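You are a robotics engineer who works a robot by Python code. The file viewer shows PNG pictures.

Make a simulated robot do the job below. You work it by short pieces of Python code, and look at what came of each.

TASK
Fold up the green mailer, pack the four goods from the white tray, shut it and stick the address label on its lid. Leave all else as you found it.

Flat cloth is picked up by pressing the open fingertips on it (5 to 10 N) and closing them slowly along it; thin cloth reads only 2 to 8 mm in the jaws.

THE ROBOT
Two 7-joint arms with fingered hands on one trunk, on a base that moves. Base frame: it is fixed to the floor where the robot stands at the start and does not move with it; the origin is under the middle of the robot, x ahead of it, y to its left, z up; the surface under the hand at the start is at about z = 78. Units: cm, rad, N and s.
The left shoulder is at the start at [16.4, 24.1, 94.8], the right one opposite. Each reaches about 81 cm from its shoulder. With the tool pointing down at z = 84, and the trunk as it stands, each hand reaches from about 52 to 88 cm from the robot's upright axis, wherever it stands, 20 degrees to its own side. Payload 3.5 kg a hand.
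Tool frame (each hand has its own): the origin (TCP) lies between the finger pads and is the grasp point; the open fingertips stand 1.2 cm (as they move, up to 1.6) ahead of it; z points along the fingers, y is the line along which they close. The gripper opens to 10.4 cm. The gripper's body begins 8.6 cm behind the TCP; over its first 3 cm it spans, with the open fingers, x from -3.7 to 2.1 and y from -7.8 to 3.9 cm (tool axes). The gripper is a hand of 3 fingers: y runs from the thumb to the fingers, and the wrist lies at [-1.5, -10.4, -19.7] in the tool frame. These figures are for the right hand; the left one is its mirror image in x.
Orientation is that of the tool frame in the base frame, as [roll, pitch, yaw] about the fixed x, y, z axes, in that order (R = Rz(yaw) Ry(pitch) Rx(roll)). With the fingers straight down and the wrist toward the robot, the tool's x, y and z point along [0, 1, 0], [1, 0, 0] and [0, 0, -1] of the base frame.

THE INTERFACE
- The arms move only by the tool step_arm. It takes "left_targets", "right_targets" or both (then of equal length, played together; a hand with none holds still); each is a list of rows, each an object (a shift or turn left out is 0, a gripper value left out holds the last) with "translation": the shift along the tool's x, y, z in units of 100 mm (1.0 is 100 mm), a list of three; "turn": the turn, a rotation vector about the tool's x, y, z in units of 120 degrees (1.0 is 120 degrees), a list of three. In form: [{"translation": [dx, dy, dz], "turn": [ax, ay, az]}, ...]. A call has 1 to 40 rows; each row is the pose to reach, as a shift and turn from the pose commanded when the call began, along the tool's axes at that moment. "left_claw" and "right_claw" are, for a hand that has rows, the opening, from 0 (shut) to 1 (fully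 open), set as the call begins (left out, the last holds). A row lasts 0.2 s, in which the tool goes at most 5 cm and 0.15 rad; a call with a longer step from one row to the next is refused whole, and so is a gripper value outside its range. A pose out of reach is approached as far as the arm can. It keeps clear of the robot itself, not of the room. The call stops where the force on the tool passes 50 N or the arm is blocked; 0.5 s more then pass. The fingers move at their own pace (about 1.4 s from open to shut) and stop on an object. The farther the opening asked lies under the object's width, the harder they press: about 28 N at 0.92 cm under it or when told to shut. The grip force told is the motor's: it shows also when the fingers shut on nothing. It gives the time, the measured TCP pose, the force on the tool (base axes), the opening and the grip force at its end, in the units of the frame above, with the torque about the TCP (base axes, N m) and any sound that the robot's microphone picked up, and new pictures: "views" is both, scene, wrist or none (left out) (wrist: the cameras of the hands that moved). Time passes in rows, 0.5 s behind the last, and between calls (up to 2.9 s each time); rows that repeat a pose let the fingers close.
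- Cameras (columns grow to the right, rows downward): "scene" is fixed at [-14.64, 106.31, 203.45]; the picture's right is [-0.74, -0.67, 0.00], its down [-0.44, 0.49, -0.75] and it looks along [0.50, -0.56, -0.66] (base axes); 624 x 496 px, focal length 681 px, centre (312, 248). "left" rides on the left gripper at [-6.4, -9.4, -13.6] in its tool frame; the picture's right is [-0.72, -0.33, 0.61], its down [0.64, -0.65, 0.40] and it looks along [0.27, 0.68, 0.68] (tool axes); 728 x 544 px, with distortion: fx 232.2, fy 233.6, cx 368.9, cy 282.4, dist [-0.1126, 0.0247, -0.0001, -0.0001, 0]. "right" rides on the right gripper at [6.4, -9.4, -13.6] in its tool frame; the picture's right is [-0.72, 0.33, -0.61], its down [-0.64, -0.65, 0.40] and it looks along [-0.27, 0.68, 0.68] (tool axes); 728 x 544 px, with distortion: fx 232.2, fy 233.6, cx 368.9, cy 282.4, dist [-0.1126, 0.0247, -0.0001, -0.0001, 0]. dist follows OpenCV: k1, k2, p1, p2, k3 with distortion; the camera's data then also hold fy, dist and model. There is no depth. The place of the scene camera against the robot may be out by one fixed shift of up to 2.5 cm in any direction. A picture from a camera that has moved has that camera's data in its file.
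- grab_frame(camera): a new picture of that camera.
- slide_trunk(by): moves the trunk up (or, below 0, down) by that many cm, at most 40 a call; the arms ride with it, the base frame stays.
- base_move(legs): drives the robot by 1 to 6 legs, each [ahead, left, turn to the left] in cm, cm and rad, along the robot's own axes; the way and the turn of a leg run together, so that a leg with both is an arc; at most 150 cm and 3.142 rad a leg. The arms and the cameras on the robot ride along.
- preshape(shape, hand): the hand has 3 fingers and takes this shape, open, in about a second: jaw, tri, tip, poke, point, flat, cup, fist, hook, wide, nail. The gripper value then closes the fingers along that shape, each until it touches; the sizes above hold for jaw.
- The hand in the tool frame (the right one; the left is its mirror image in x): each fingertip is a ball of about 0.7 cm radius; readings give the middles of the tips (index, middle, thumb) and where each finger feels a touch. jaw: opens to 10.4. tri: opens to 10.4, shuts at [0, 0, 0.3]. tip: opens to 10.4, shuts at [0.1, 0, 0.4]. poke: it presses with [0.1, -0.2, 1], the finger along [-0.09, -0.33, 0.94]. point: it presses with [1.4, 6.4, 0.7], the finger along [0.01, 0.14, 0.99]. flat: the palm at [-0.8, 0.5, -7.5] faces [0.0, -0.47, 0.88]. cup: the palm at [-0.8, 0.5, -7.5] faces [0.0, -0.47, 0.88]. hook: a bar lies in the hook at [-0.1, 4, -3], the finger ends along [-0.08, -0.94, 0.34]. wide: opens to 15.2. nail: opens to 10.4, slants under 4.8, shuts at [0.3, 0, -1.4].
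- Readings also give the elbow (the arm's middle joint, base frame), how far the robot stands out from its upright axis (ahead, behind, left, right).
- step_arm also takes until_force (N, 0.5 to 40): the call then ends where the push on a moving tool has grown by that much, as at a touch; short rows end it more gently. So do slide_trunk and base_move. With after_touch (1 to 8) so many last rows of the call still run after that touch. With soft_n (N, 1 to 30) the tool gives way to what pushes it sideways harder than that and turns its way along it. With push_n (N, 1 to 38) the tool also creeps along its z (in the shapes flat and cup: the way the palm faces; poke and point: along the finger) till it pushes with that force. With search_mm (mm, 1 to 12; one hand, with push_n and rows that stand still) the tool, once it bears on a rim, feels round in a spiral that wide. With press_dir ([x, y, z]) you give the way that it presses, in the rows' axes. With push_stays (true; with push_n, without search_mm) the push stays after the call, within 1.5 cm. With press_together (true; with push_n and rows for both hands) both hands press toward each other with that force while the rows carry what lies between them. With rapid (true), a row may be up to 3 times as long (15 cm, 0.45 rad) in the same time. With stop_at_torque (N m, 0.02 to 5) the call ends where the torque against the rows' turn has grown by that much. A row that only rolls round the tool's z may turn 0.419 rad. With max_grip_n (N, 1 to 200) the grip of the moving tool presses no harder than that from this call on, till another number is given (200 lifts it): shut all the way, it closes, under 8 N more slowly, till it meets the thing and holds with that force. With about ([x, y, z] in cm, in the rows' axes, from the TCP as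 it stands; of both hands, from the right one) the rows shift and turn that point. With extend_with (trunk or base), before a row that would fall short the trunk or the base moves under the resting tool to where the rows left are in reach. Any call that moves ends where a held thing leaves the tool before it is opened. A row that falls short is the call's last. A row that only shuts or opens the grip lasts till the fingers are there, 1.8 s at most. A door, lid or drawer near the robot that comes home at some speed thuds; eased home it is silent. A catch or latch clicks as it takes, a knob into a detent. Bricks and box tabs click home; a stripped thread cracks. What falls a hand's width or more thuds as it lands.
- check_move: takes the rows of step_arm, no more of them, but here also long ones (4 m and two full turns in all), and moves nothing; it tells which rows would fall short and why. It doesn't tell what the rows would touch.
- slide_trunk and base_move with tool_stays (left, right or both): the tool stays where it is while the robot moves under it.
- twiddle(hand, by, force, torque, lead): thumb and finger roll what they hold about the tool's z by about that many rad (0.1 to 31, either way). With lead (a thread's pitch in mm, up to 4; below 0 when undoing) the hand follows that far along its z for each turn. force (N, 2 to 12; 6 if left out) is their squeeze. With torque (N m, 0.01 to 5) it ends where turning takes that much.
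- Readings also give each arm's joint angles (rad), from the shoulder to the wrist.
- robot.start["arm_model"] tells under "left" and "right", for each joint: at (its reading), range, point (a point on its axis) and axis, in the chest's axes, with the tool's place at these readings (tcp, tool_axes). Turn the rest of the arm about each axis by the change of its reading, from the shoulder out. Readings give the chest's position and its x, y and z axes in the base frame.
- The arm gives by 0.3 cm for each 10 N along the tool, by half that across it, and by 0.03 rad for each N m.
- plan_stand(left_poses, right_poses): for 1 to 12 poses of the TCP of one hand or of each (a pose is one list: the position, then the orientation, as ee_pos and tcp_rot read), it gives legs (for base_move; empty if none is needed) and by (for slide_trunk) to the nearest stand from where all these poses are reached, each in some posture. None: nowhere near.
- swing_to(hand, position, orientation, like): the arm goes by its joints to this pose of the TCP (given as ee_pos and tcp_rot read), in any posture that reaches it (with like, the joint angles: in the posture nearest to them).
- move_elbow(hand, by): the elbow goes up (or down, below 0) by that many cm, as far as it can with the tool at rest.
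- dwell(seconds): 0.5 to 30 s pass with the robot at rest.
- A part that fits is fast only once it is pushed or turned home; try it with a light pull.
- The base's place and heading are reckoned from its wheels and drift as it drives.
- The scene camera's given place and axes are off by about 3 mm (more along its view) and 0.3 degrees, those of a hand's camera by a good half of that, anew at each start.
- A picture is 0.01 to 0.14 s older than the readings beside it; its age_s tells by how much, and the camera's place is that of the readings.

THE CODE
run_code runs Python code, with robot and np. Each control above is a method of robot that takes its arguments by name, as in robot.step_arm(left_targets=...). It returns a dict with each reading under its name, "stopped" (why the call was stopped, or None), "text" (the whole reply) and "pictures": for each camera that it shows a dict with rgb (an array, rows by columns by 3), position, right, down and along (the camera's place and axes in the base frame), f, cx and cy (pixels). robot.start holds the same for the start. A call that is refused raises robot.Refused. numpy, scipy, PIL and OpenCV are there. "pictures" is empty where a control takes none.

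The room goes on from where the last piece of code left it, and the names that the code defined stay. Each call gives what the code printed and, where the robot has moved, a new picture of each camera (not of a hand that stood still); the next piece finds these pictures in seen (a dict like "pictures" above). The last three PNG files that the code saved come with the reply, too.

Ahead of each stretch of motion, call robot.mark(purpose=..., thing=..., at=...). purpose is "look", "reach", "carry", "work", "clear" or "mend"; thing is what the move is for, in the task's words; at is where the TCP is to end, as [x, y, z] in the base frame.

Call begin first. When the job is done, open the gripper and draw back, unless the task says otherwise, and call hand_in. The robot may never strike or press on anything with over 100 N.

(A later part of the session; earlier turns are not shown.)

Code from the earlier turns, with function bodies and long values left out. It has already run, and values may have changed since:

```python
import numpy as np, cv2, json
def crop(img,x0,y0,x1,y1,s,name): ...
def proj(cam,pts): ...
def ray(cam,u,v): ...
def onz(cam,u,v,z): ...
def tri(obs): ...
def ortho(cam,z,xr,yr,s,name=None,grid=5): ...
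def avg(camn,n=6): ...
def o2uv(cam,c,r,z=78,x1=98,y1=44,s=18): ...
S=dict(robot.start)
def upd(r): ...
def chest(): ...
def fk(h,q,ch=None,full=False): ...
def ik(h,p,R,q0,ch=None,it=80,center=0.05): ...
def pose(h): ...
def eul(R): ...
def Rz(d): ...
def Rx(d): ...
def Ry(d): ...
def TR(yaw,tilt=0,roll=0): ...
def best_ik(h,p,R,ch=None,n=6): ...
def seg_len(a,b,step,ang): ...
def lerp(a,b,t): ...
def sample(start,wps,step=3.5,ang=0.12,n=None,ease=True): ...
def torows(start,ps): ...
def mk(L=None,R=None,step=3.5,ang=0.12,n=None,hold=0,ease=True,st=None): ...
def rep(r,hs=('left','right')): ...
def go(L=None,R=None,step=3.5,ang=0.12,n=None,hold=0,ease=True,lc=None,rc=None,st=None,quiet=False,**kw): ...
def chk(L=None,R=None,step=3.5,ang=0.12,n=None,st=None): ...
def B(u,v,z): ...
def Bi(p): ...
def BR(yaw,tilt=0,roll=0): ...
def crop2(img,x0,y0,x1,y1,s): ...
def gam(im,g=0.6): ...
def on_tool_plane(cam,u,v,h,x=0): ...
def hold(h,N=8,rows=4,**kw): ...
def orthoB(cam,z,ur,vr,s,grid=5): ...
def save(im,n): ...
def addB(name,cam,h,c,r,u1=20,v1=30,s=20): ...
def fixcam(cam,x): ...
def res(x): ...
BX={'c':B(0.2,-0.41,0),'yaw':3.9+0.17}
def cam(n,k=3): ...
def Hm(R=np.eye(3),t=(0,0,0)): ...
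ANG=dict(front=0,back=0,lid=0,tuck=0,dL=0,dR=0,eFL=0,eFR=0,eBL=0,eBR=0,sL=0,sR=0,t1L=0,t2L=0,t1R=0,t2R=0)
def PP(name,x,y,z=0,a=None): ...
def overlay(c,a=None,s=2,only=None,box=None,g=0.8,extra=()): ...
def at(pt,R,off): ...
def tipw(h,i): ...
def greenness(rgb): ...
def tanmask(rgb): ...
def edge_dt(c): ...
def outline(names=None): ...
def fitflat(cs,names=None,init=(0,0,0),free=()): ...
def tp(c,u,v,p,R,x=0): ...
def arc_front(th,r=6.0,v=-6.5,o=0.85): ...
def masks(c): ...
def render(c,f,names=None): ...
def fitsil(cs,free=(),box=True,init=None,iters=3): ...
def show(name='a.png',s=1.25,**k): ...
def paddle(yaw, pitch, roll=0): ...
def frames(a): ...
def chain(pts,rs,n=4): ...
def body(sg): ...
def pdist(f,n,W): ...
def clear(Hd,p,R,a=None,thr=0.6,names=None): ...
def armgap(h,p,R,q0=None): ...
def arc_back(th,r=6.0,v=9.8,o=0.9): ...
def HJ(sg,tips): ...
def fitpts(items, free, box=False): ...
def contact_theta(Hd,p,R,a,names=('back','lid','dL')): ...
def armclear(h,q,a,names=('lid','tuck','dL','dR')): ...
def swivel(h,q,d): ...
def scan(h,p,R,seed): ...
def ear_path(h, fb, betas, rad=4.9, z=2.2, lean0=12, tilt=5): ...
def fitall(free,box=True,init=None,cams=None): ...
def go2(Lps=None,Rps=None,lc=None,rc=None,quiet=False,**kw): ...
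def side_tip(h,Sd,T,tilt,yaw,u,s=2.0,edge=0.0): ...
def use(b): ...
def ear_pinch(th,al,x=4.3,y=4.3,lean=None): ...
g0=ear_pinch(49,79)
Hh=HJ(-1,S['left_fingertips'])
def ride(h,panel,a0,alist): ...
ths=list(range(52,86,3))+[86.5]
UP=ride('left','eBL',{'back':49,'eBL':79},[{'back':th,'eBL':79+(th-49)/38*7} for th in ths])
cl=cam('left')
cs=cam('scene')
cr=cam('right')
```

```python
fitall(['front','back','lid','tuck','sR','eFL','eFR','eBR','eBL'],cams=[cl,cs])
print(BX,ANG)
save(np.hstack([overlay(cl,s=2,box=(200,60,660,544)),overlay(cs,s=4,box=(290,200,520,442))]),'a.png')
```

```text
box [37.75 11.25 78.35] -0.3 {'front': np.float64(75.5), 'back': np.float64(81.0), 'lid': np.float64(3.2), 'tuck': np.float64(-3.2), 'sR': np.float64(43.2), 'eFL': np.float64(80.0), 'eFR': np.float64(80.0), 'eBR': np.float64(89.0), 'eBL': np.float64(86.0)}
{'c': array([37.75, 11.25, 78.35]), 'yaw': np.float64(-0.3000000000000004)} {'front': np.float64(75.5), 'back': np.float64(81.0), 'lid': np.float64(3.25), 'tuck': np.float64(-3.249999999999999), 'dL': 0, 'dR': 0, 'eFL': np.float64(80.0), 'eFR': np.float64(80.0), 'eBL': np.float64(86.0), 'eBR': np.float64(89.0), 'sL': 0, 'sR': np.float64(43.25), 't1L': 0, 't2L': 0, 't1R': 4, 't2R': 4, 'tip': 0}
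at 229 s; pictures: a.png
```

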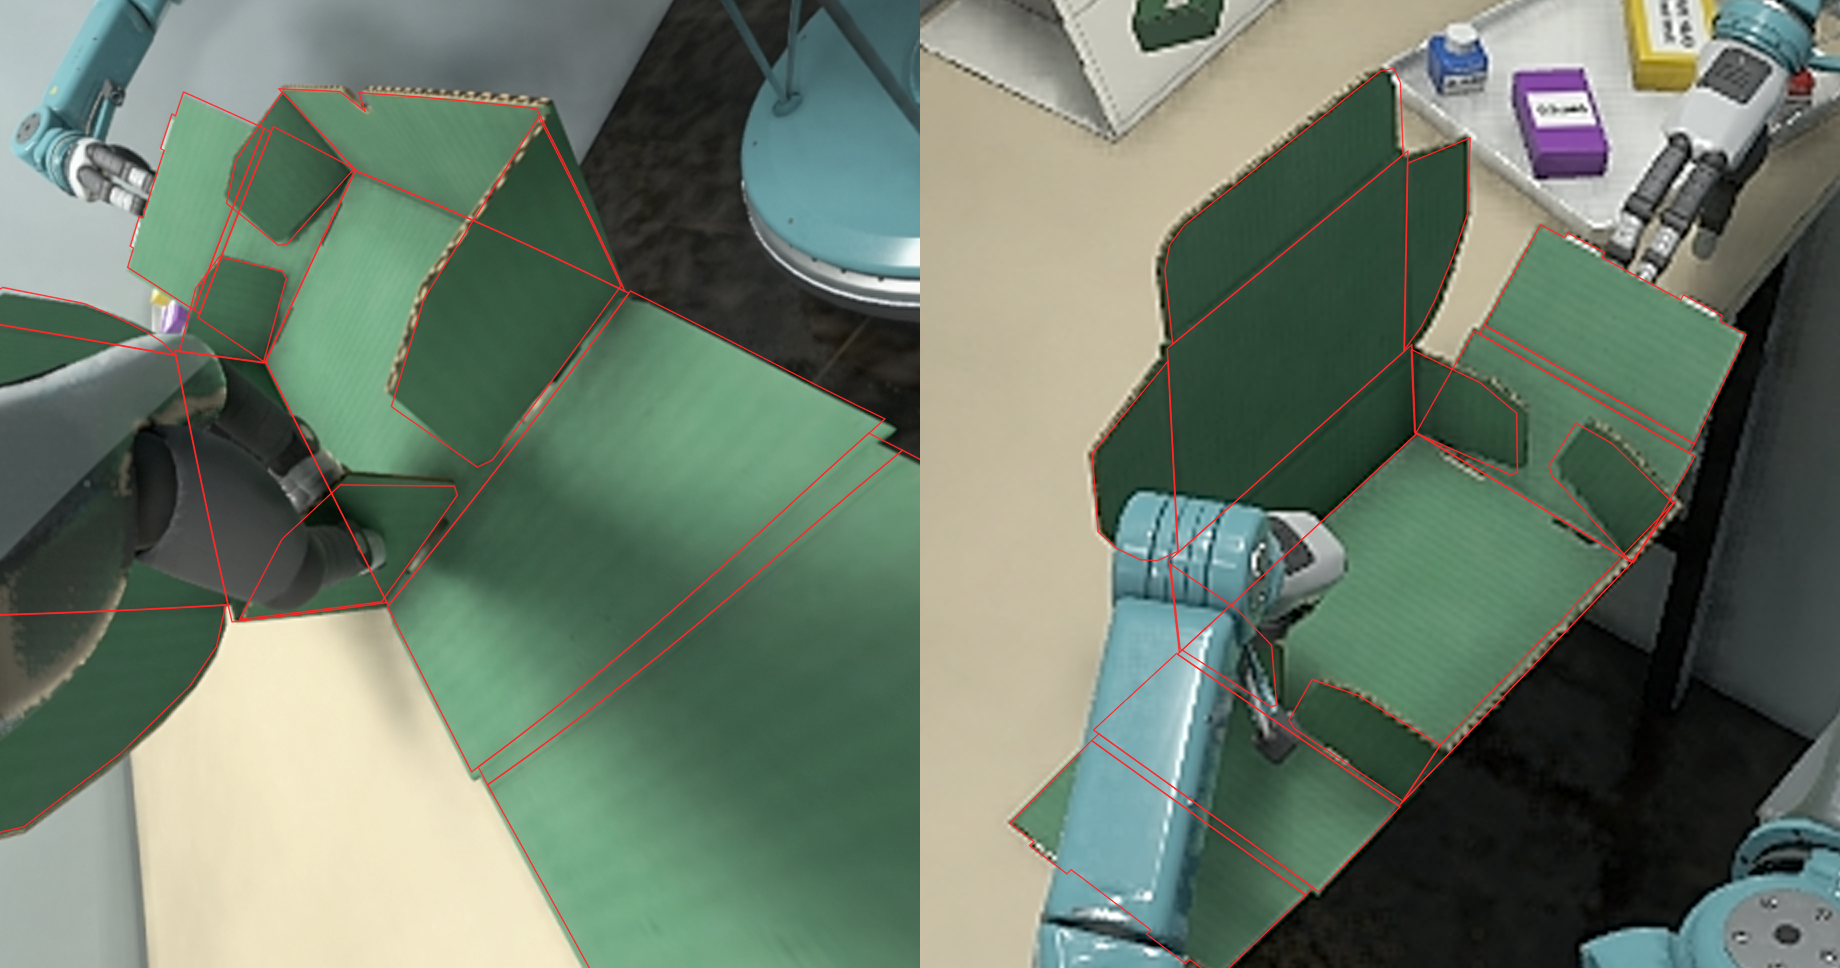

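```python
BXL=dict(c=BX['c'].copy(),yaw=BX['yaw'])
A_=dict(ANG)
fitall(['sR','front'],cams=[cr]);BXr2=dict(c=BX['c'].copy(),yaw=BX['yaw']);im1=overlay(cr,s=4,box=(260,160,500,340));ANG.update(A_)
use(BXL)
tp=[tipw('right',i) for i in range(3)]
im2=overlay(cs,s=8,box=(440,220,530,310),extra=tp,only=['t2R'])
im3=overlay(cl,s=8,box=(215,100,305,190),extra=tp,only=['t2R'])
save(np.hstack([im1,im2]),'a.png');save(im3,'b.png')
print([Bi(t).round(2) for t in tp])
```

```text
box [38.1  10.25 78.35] -0.5 {'sR': np.float64(43.2), 'front': np.float64(76.2)}
[array([  0.49, -22.93,   9.71]), array([  2.21, -22.82,   9.69]), array([  1.69, -33.52,   4.7 ])]
at 229 s; pictures: a.png, b.png
```

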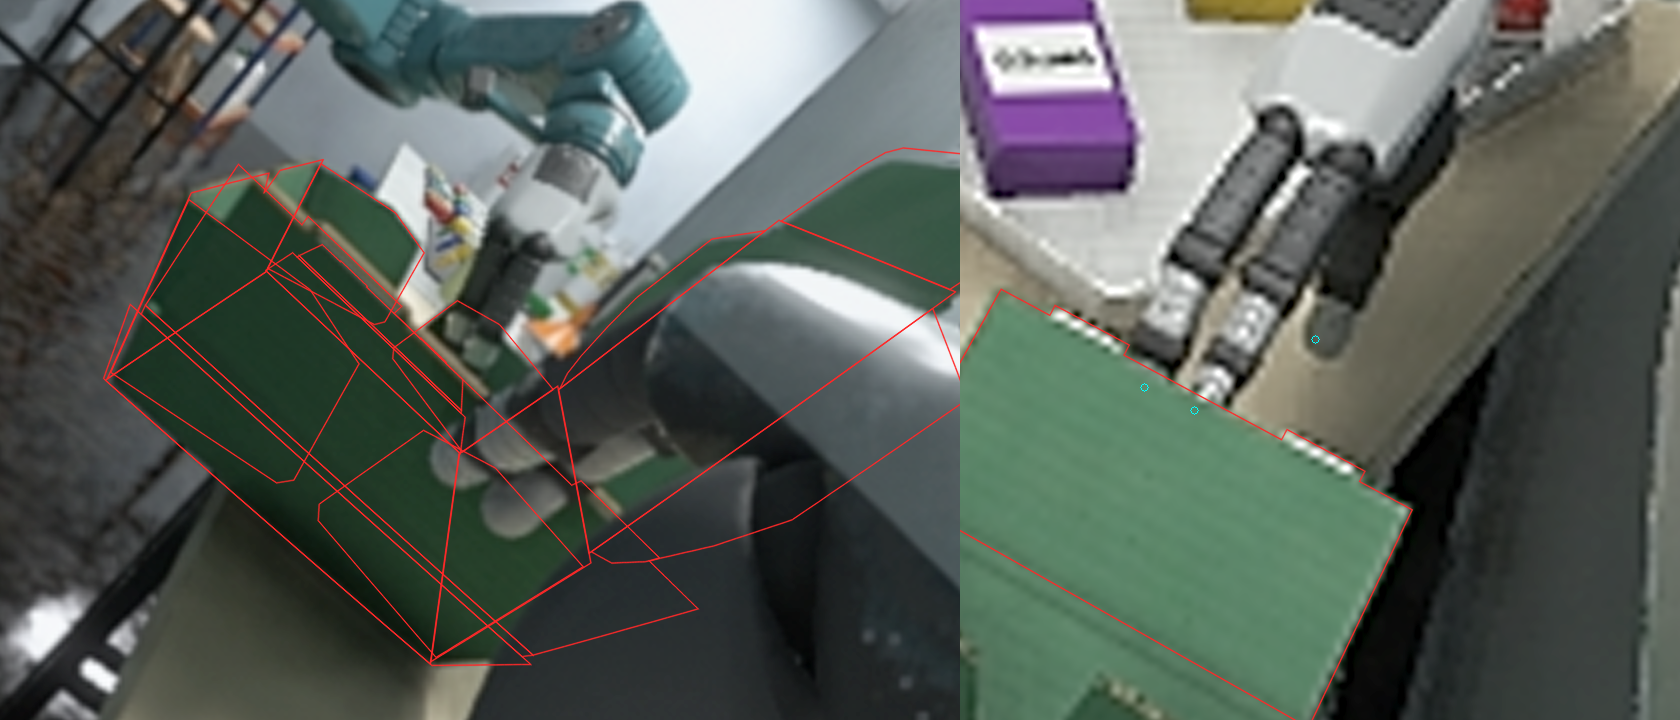

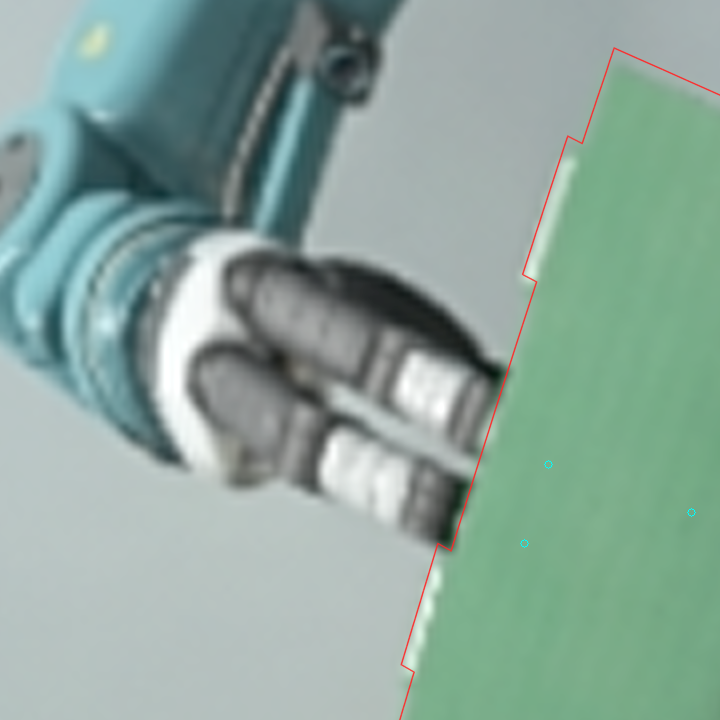

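```python
BXR=dict(c=BXL['c']+np.array([0.5,-0.35,0]),yaw=BXL['yaw']);use(BXR)
def tips_w(h,w):
    sg=1 if h=='right' else -1
    return [[0.58*sg,w/2,0.37],[-1.1*sg,w/2,0.37],[0,-w/2-0.05,0.25]]
def roll_pose(h,Sd,T,d,tilt,w,u,yaw=92,off=0.87):
    sd='L' if h=='left' else 'R';sg=1 if h=='left' else -1
    a={'s'+sd:Sd,'t1'+sd:T/2,'t2'+sd:T/2};R=BR(-sg*yaw,tilt)
    E=PP('t2'+sd,d,-u*sg,-off,a)
    return at(E,R,[0.25*sg,w/2,0.37]),a
w=7.0
tab=[(55,8,5.8,28,2),(68,8,5.8,31,2.6),(80,10,5.8,34,3.2),(90,12,5.8,37,3.5),(92,30,5.8,38,3.5),(92,48,5.7,38,3.5),(92,66,5.6,37,3.2),(91,84,5.4,34,3),(90,100,5.2,28,2.5),(90,114,5.1,20,2),(90,126,5.0,12,1.5)]
q=S['right_joint angles']
for Sd,T,d,tl,u in tab:
    (p,R),a=roll_pose('right',Sd,T,d,tl,w,u)
    th=Bi(p+R@np.array(tips_w('right',w)[2]));fi=Bi(p+R@np.array([-0.25,w/2,.37]))
    q,ep,er,m=ik('right',p,R,q,center=0,it=40)
    print(Sd,T,'fi',fi.round(1),'th',th.round(1),clear(HJ(1,tips_w('right',w)),p,R,a,thr=0.7),round(ep,1),round(m,2),fk('right',q,None,True)[2][[3,5]].round(0).tolist())
```

```text
55 8 fi [  2.  -19.8  11.3] th [  2.  -26.1   8.1] {'index/t2R': -0.5, 'middle/t2R': -0.8} 0.0 0.73 [[18.0, -43.0, 94.0], [42.0, -31.0, 101.0]]
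68 8 fi [  2.6 -17.1  12.8] th [  2.6 -23.2   9.3] {'index/t2R': -0.2, 'middle/t2R': -0.5} 0.0 0.72 [[20.0, -42.0, 94.0], [43.0, -28.0, 101.0]]
80 10 fi [  3.2 -14.1  13.6] th [  3.2 -20.    9.8] {'index/t2R': 0.0, 'middle/t2R': -0.0} 0.0 0.72 [[21.0, -41.0, 93.0], [43.0, -26.0, 101.0]]
90 12 fi [  3.5 -11.4  13.8] th [  3.4 -17.2   9.6] {'index/t2R': 0.0, 'middle/t2R': -0.0} 0.0 0.7 [[22.0, -40.0, 93.0], [44.0, -24.0, 100.0]]
92 30 fi [ 3.5 -9.1 13.3] th [  3.4 -14.7   9. ] {'index/t2R': 0.0, 'middle/t2R': -0.0} 0.0 0.68 [[23.0, -40.0, 92.0], [44.0, -22.0, 99.0]]
92 48 fi [ 3.5 -7.5 12.2] th [  3.4 -13.2   8. ] {'index/t2R': 0.0, 'middle/t2R': -0.0} 0.0 0.67 [[24.0, -39.0, 92.0], [44.0, -20.0, 98.0]]
92 66 fi [ 3.2 -6.4 10.7] th [  3.1 -12.1   6.6] {'index/t2R': 0.0, 'middle/t2R': -0.0, 'thumb/eBR': -0.5, 'thumb/sR': -0.4, 'thumb/t1R': 0.0, 'thumb/t2R': 0.6} 0.0 0.65 [[24.0, -39.0, 91.0], [43.0, -19.0, 97.0]]
91 84 fi [ 3.  -6.   9.1] th [  3.  -11.9   5.3] {'index/t2R': 0.0, 'middle/t2R': -0.0, 'thumb/eBR': -0.7, 'thumb/sR': -0.7, 'thumb/t1R': 0.6} 0.0 0.64 [[25.0, -38.0, 92.0], [43.0, -18.0, 96.0]]
90 100 fi [ 2.5 -6.1  7.7] th [  2.5 -12.4   4.5] {'index/t2R': -0.0, 'middle/t2R': 0.0, 'thumb/eBR': -0.2, 'thumb/sR': -0.3} 0.0 0.61 [[25.0, -38.0, 93.0], [43.0, -17.0, 97.0]]
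90 114 fi [ 2.  -6.3  6.4] th [  2.  -13.    4.1] {'index/t2R': -0.0, 'middle/t2R': 0.0, 'thumb/eBR': 0.4, 'thumb/sR': 0.3} 0.0 0.6 [[26.0, -38.0, 95.0], [42.0, -15.0, 99.0]]
90 126 fi [ 1.5 -6.8  5.4] th [  1.5 -13.7   4. ] {'index/t2R': -0.0, 'middle/t2R': 0.0} 0.0 0.49 [[26.0, -37.0, 97.0], [41.0, -14.0, 100.0]]
at 229 s; pictures: none, as the robot has not moved
```

```python
from scipy.optimize import brentq
def roll_tilt(h,T,d,w,u,vt=12.85,Sd=90):
    sg=1 if h=='left' else -1
    def f(tl):
        (p,R),a=roll_pose(h,Sd,T,d,tl,w,u);return sg*Bi(p+R@np.array(tips_w(h,w)[2]))[1]-vt
    try: return brentq(f,0,60)
    except Exception: return 0.0
w=7.5
tab=[(47,8,5.8,26,1.6),(57,8,5.8,28,2),(68,8,5.8,31,2.6),(80,10,5.8,33,3.2),(89,14,5.8,35,3.5),(92,30,5.8,36,3.5),(92,46,5.7,36,3.5)]
for T,d,u in[(60,5.6,3.3),(74,5.5,3.1),(88,5.3,2.8),(102,5.2,2.5)]: tab.append((90.5,T,d,roll_tilt('right',T,d,w,u),u))
PA=[]
for Sd,T,d,tl,u in tab:
    (p,R),a=roll_pose('right',Sd,T,d,tl,w,u);PA.append((p,R))
    th=Bi(p+R@np.array(tips_w('right',w)[2]));fi=Bi(p+R@np.array([-0.25,w/2,.37]))
    print(Sd,T,round(tl),'fi',fi.round(1),'th',th.round(1),clear(HJ(1,tips_w('right',w)),p,R,a,thr=0.5))
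print(Bi(pose('right')[0]),Bi(PA[0][0]))
c_=robot.check_move(right_targets=torows(pose('right'),PA));print(c_['text'])
```

```text
47 8 26 fi [  1.6 -21.4  10.1] th [  1.6 -28.2   6.9] {'index/t2R': -0.7, 'middle/t2R': -0.7}
57 8 28 fi [  2.  -19.4  11.6] th [  2.  -26.2   8.1] {'index/t2R': -0.5, 'middle/t2R': -0.8}
68 8 31 fi [  2.6 -17.1  12.8] th [  2.6 -23.6   9. ] {'index/t2R': -0.2, 'middle/t2R': -0.4}
80 10 33 fi [  3.2 -14.1  13.6] th [  3.2 -20.5   9.6] {'index/t2R': 0.0, 'middle/t2R': -0.0}
89 14 35 fi [  3.5 -11.5  13.8] th [  3.5 -17.7   9.6] {'index/t2R': 0.0, 'middle/t2R': -0.0}
92 30 36 fi [ 3.5 -9.1 13.3] th [  3.5 -15.3   8.9] {'index/t2R': 0.0, 'middle/t2R': -0.0}
92 46 36 fi [ 3.5 -7.7 12.3] th [  3.5 -13.9   8. ] {'index/t2R': 0.0, 'middle/t2R': -0.0}
90.5 60 42 fi [ 3.3 -7.  11.4] th [  3.2 -12.7   6.4] {'index/t2R': 0.0, 'middle/t2R': -0.0, 'thumb/eBR': 0.2, 'thumb/sR': 0.1, 'thumb/t1R': 0.4}
90.5 74 33 fi [ 3.1 -6.4 10.1] th [  3.1 -12.8   6.1] {'index/t2R': 0.0, 'middle/t2R': -0.0, 'thumb/eBR': 0.2, 'thumb/sR': 0.1}
90.5 88 29 fi [ 2.8 -6.1  8.8] th [  2.8 -12.8   5.2] {'index/t2R': 0.0, 'middle/t2R': -0.0, 'thumb/eBR': 0.2, 'thumb/sR': 0.1}
90.5 102 28 fi [ 2.5 -6.   7.4] th [  2.5 -12.8   4. ] {'index/t2R': -0.0, 'middle/t2R': 0.0, 'thumb/eBR': 0.2, 'thumb/sR': 0.1}
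[  0.9  -28.01   7.4 ] [  1.47 -24.89   8.75]
every row is in reach
right fingertips at the last pose, as now bent (base frame): [[39.6, 6.7, 86.7], [41.3, 6.8, 86.6], [40.6, -3.8, 81.4]]
at 231 s; pictures: scene
```

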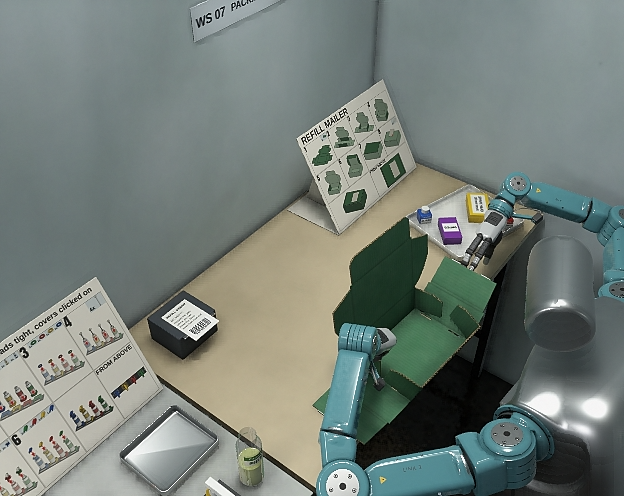

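```python
PA[7]=roll_pose('right',90.5,60,5.6,38,w,3.3)[0]
robot.mark(purpose='work',thing='right side wall of the green mailer',at=list(map(float,PA[7][0])))
r=go(R=PA[:8],rc=(w-1.4)/10.4,step=1.8)
cl=cam('left');cs=cam('scene');cr=cam('right');ANG.update(sR=91,t1R=30,t2R=30);use(BXL)
save(np.hstack([overlay(cl,s=2,box=(200,60,660,544)),overlay(cs,s=4,box=(290,200,520,442))]),'a.png')
```

```text
t 234.2 stopped: None
  right [41.35, 0.6, 87.46] rot [2.473, 0.001, -3.109] F [0.7, -0.4, 1.5] T [0.09, 0.0, -0.04] op 6.11 grip 0.0 elb [23.57, -38.68, 91.03]
     tips [[0.48, 3.79, 0.34], [-1.02, 3.76, 0.41], [-0.01, -3.86, 0.35]] q [1.703, 0.92, -1.168, 1.848, -0.677, 0.864, 2.117]
   left_touch : [[-0.71, 0.15, 0.43], [1.13, -0.15, 0.35], [-0.13, -0.14, 0.38]]
   right_touch : [None, [-0.89, 3.69, 1.13], None]
   right joints allow a turn about the tool's z of : [0.524, -5.585]
at 234 s; pictures: scene, right, a.png
```

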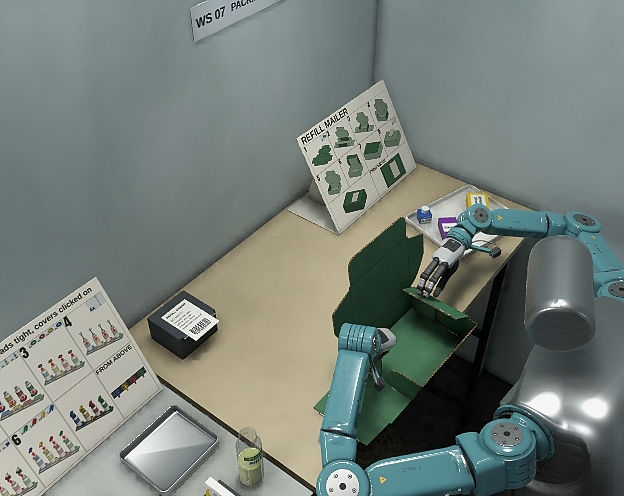

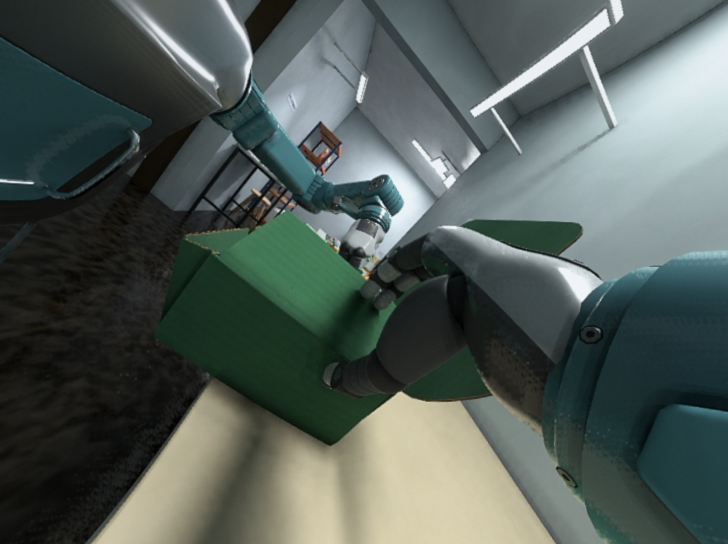

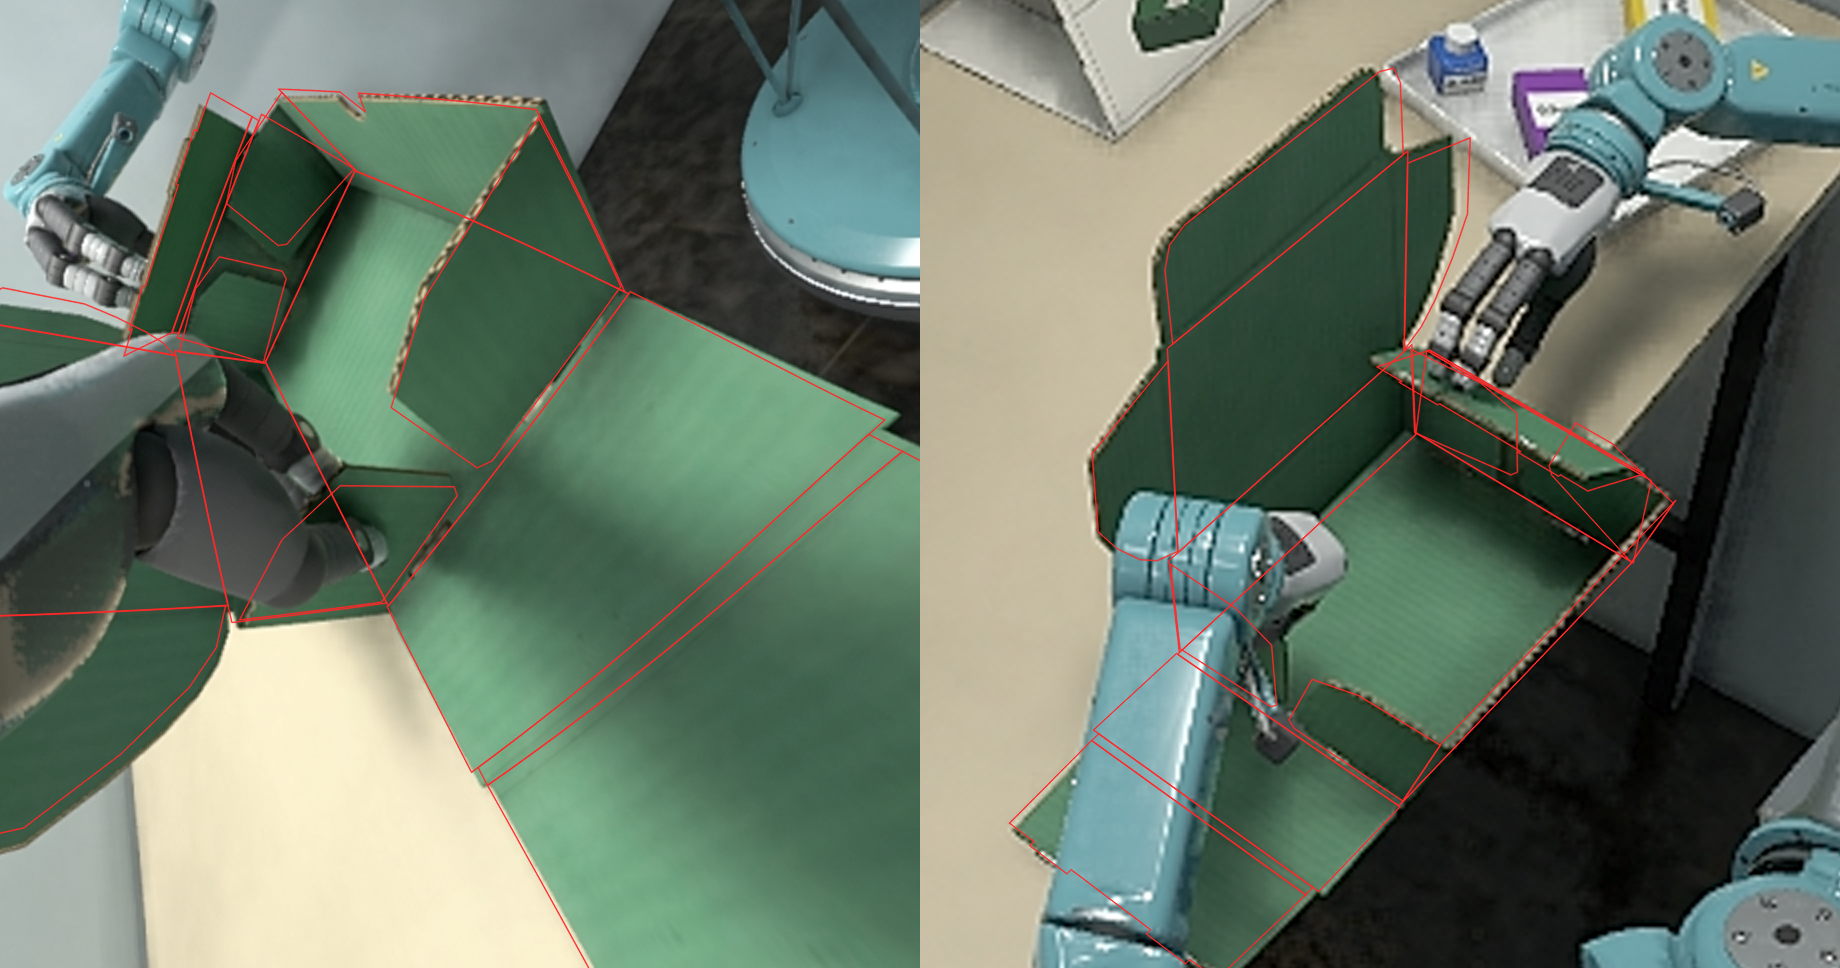

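```python
fitall(['front','back','sR','t1R','t2R'],cams=[cl,cs]);BXL=dict(c=BX['c'].copy(),yaw=BX['yaw']);AL=dict(ANG)
im1=overlay(cl,s=2,box=(200,60,660,544))
fitall(['sR','t1R','t2R'],cams=[cr]);im2=overlay(cr,s=3,box=(130,170,450,492))
BXr2=dict(c=BX['c'].copy(),yaw=BX['yaw'])
h_=min(im1.shape[0],im2.shape[0]);save(np.hstack([im1[:h_],im2[:h_]]),'a.png')
print([Bi(tipw('right',i)).round(2) for i in range(3)])
```

```text
box [38.   11.25 78.35] 1.7 {'front': np.float64(73.0), 'back': np.float64(80.5), 'sR': np.float64(92.8), 't1R': np.float64(28.8), 't2R': np.float64(30.0)}
box [38.   10.85 78.35] 4.7 {'sR': np.float64(88.5), 't1R': np.float64(28.2), 't2R': np.float64(30.0)}
[array([ 2.17, -7.29, 11.19]), array([ 3.67, -7.34, 11.12]), array([  2.37, -13.3 ,   6.44])]
at 234 s; pictures: a.png
```

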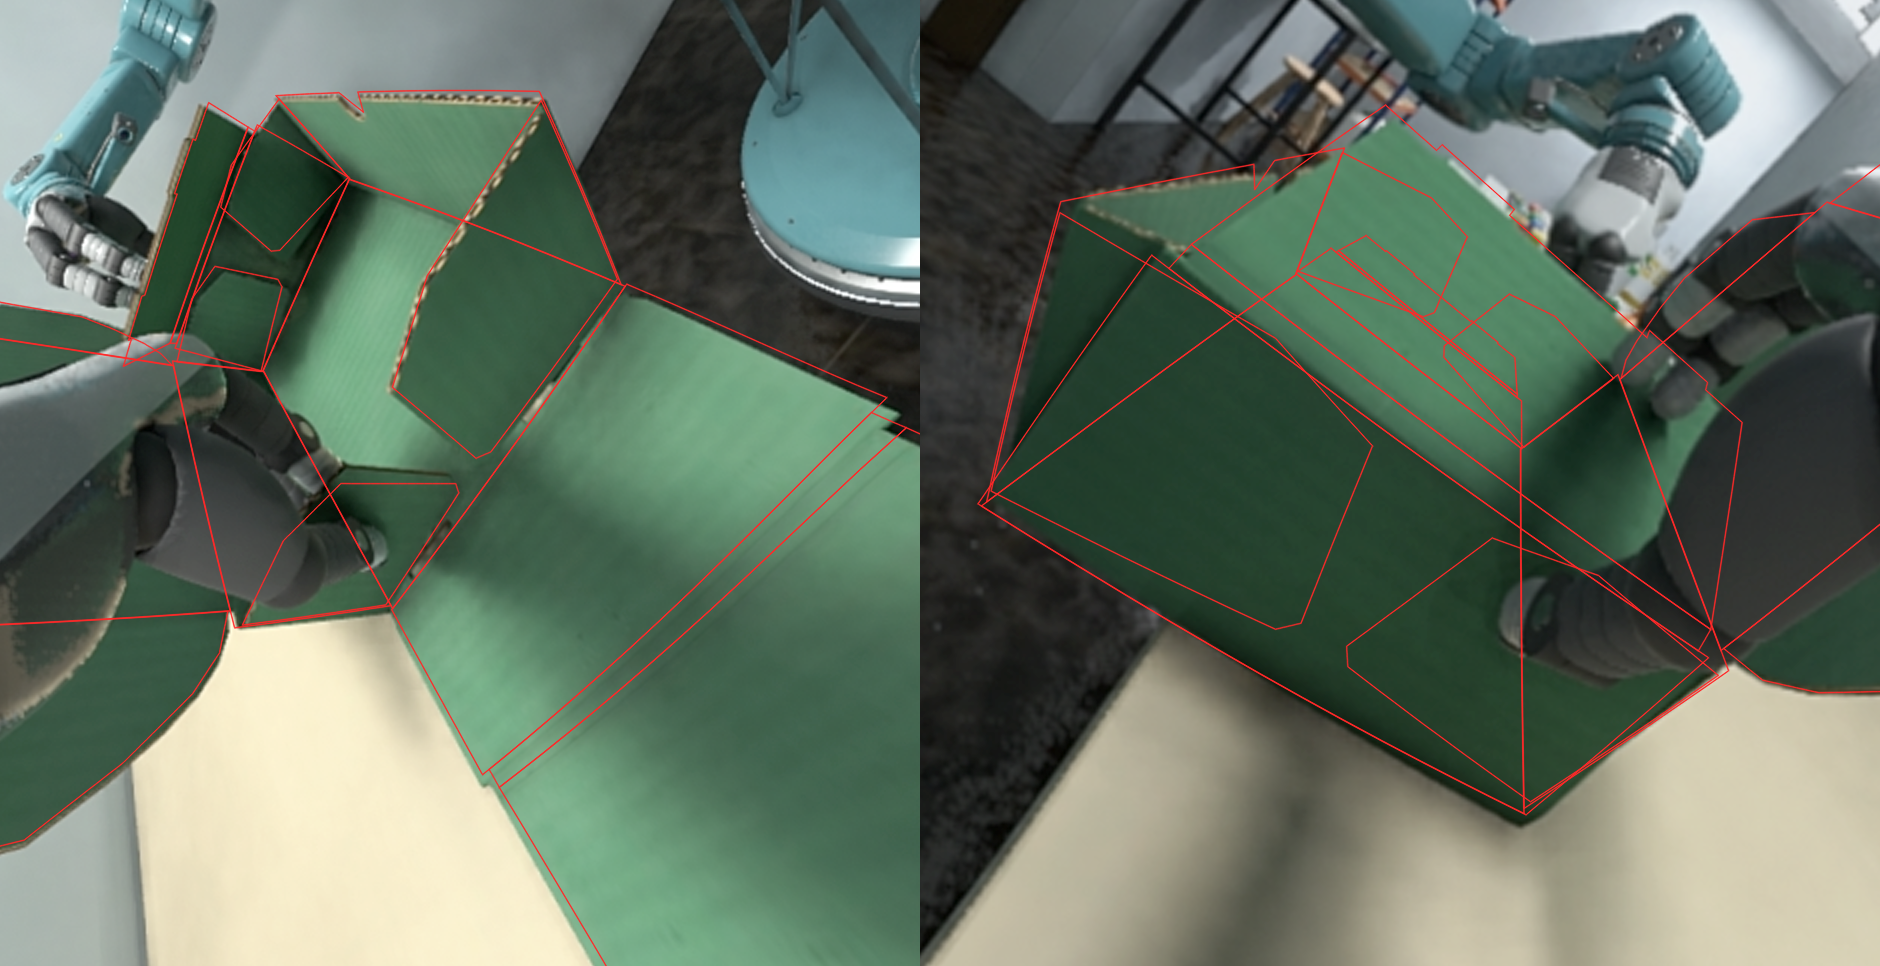

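```python
BXR=dict(c=np.array([38.2,11.05,78.35]),yaw=1.5);use(BXR);ANG.update(AL)
print([Bi(tipw('right',i)).round(2) for i in range(3)])
PA2=[roll_pose('right',90.5,T,d,roll_tilt('right',T,d,w,u),w,u)[0] for T,d,u in[(74,5.5,2.9),(88,5.3,2.7),(102,5.2,2.4)]]
robot.mark(purpose='work',thing='right inner wall of the green mailer',at=list(map(float,PA2[-1][0])))
r=go(R=PA2,step=1.3)
w2=6.2
tb=[(112,5.1,2.2),(122,5.0,2.0),(131,5.0,1.8)]
PB=[roll_pose('right',90.5,T,d,tl,w2,u)[0] for (T,d,u),tl in zip(tb,(23,21,20))]
for (p,R) in PB: print(Bi(p+R@np.array(tips_w('right',w2)[2])).round(1),Bi(p+R@np.array([-.25,w2/2,.37])).round(1))
cl=cam('left');cs=cam('scene');cr=cam('right');ANG.update(sR=91,t1R=51,t2R=51);use(BXL)
save(np.hstack([overlay(cl,s=2,box=(200,60,660,544),only=['t2R','base']),overlay(cs,s=4,box=(290,200,520,442),only=['t2R','base'])]),'a.png')
```

```text
[array([ 2.37, -7.35, 11.19]), array([ 3.87, -7.32, 11.12]), array([  2.91, -13.34,   6.44])]
t 235.6 stopped: None
  right [40.78, 1.55, 84.9] rot [2.652, 0.002, -3.088] F [3.5, 0.0, 8.5] T [0.34, -0.04, -0.11] op 6.32 grip 0.1 elb [25.2, -37.41, 92.62]
     tips [[0.51, 3.88, 0.45], [-1.05, 4.01, 0.43], [-0.01, -3.86, 0.35]] q [1.81, 0.871, -1.283, 1.864, -0.836, 0.89, 2.253]
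   left_touch : [[-0.58, 0.18, 0.4], [1.14, -0.02, 0.38], [-0.14, -0.27, 0.34]]
   right_touch : [[0.54, 3.63, 0.87], [-1.09, 3.88, 1.21], None]
   right joints allow a turn about the tool's z of : [0.524, -5.585]
[  2.2 -12.    4.2] [ 2.2 -6.2  6.5]
[  2.  -12.5   3.5] [ 2.  -6.6  5.7]
[  1.8 -12.8   2.9] [ 1.8 -6.9  4.9]
at 236 s; pictures: scene, right, a.png
```

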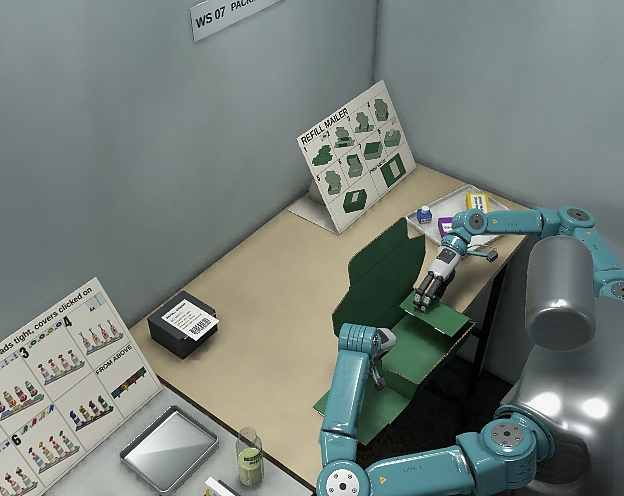

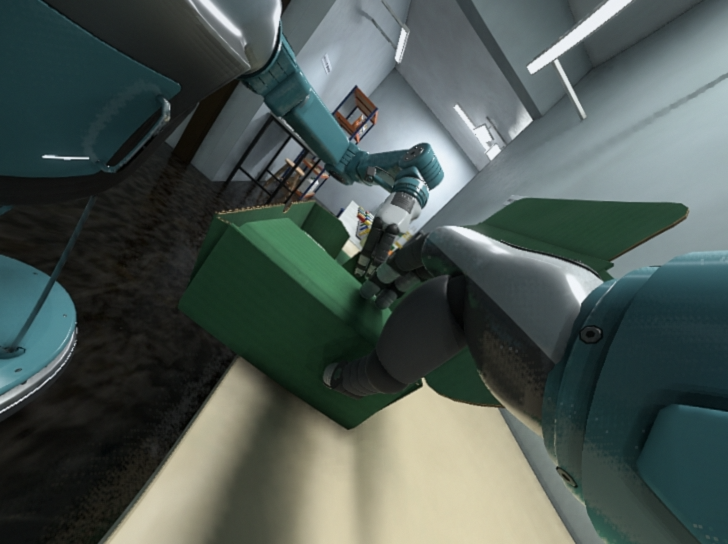

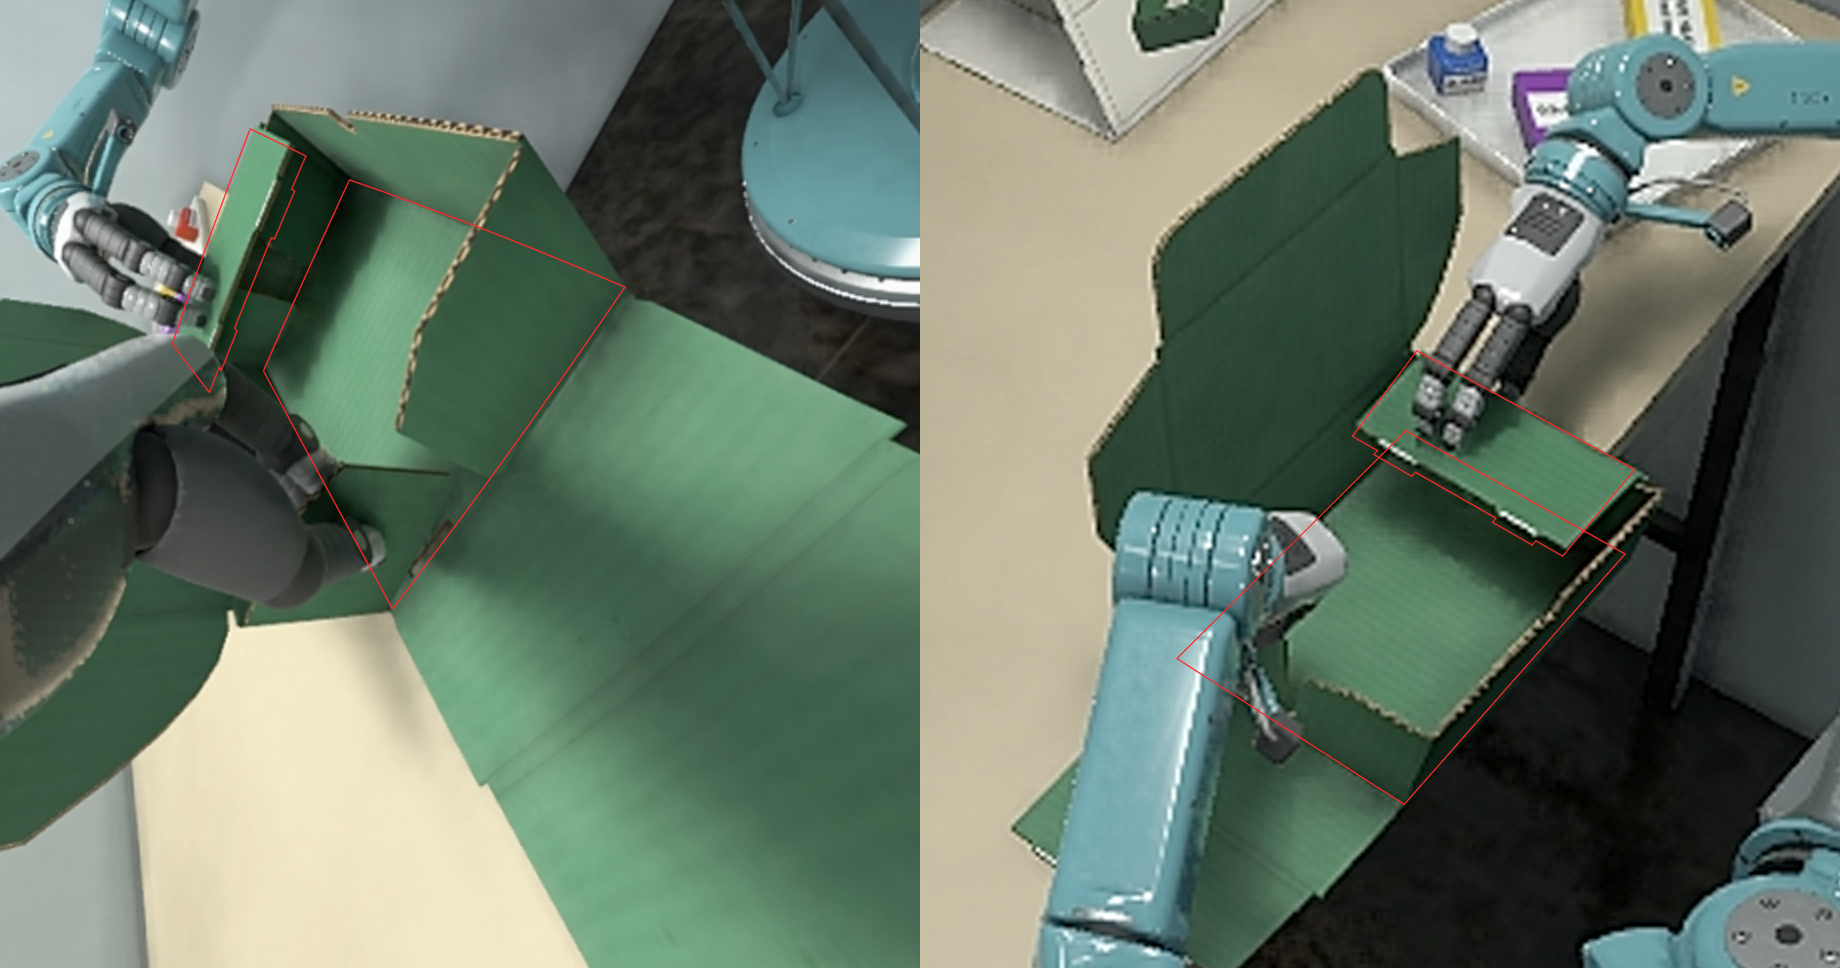

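```python
fitall(['front','back','sR','t1R','t2R'],cams=[cl,cs],init=dict(front=85,t1R=47,t2R=47))
save(np.hstack([crop2(cl,(260,90,420,290),5) if False else overlay(cl,s=5,box=(260,90,420,290),only=[],g=0.55),overlay(cs,s=10,box=(390,265,490,365),only=[],g=0.55)]),'a.png')
save(np.hstack([overlay(cl,s=5,box=(260,90,420,290),g=0.55,only=['t2R','eBR','eFR','back','base']),overlay(cr,s=4,box=(170,190,450,440),only=[],g=0.55)]),'b.png')
print(S['left_wrist_force'],S['left_ft_torque'])
```

```text
box [37.65 11.5  78.35] 0.2 {'front': np.float64(84.8), 'back': np.float64(80.5), 'sR': np.float64(88.5), 't1R': np.float64(67.0), 't2R': np.float64(47.0)}
[-0.8, -0.6, 1.6] [-0.04, 0.07, 0.01]
at 236 s; pictures: a.png, b.png
```

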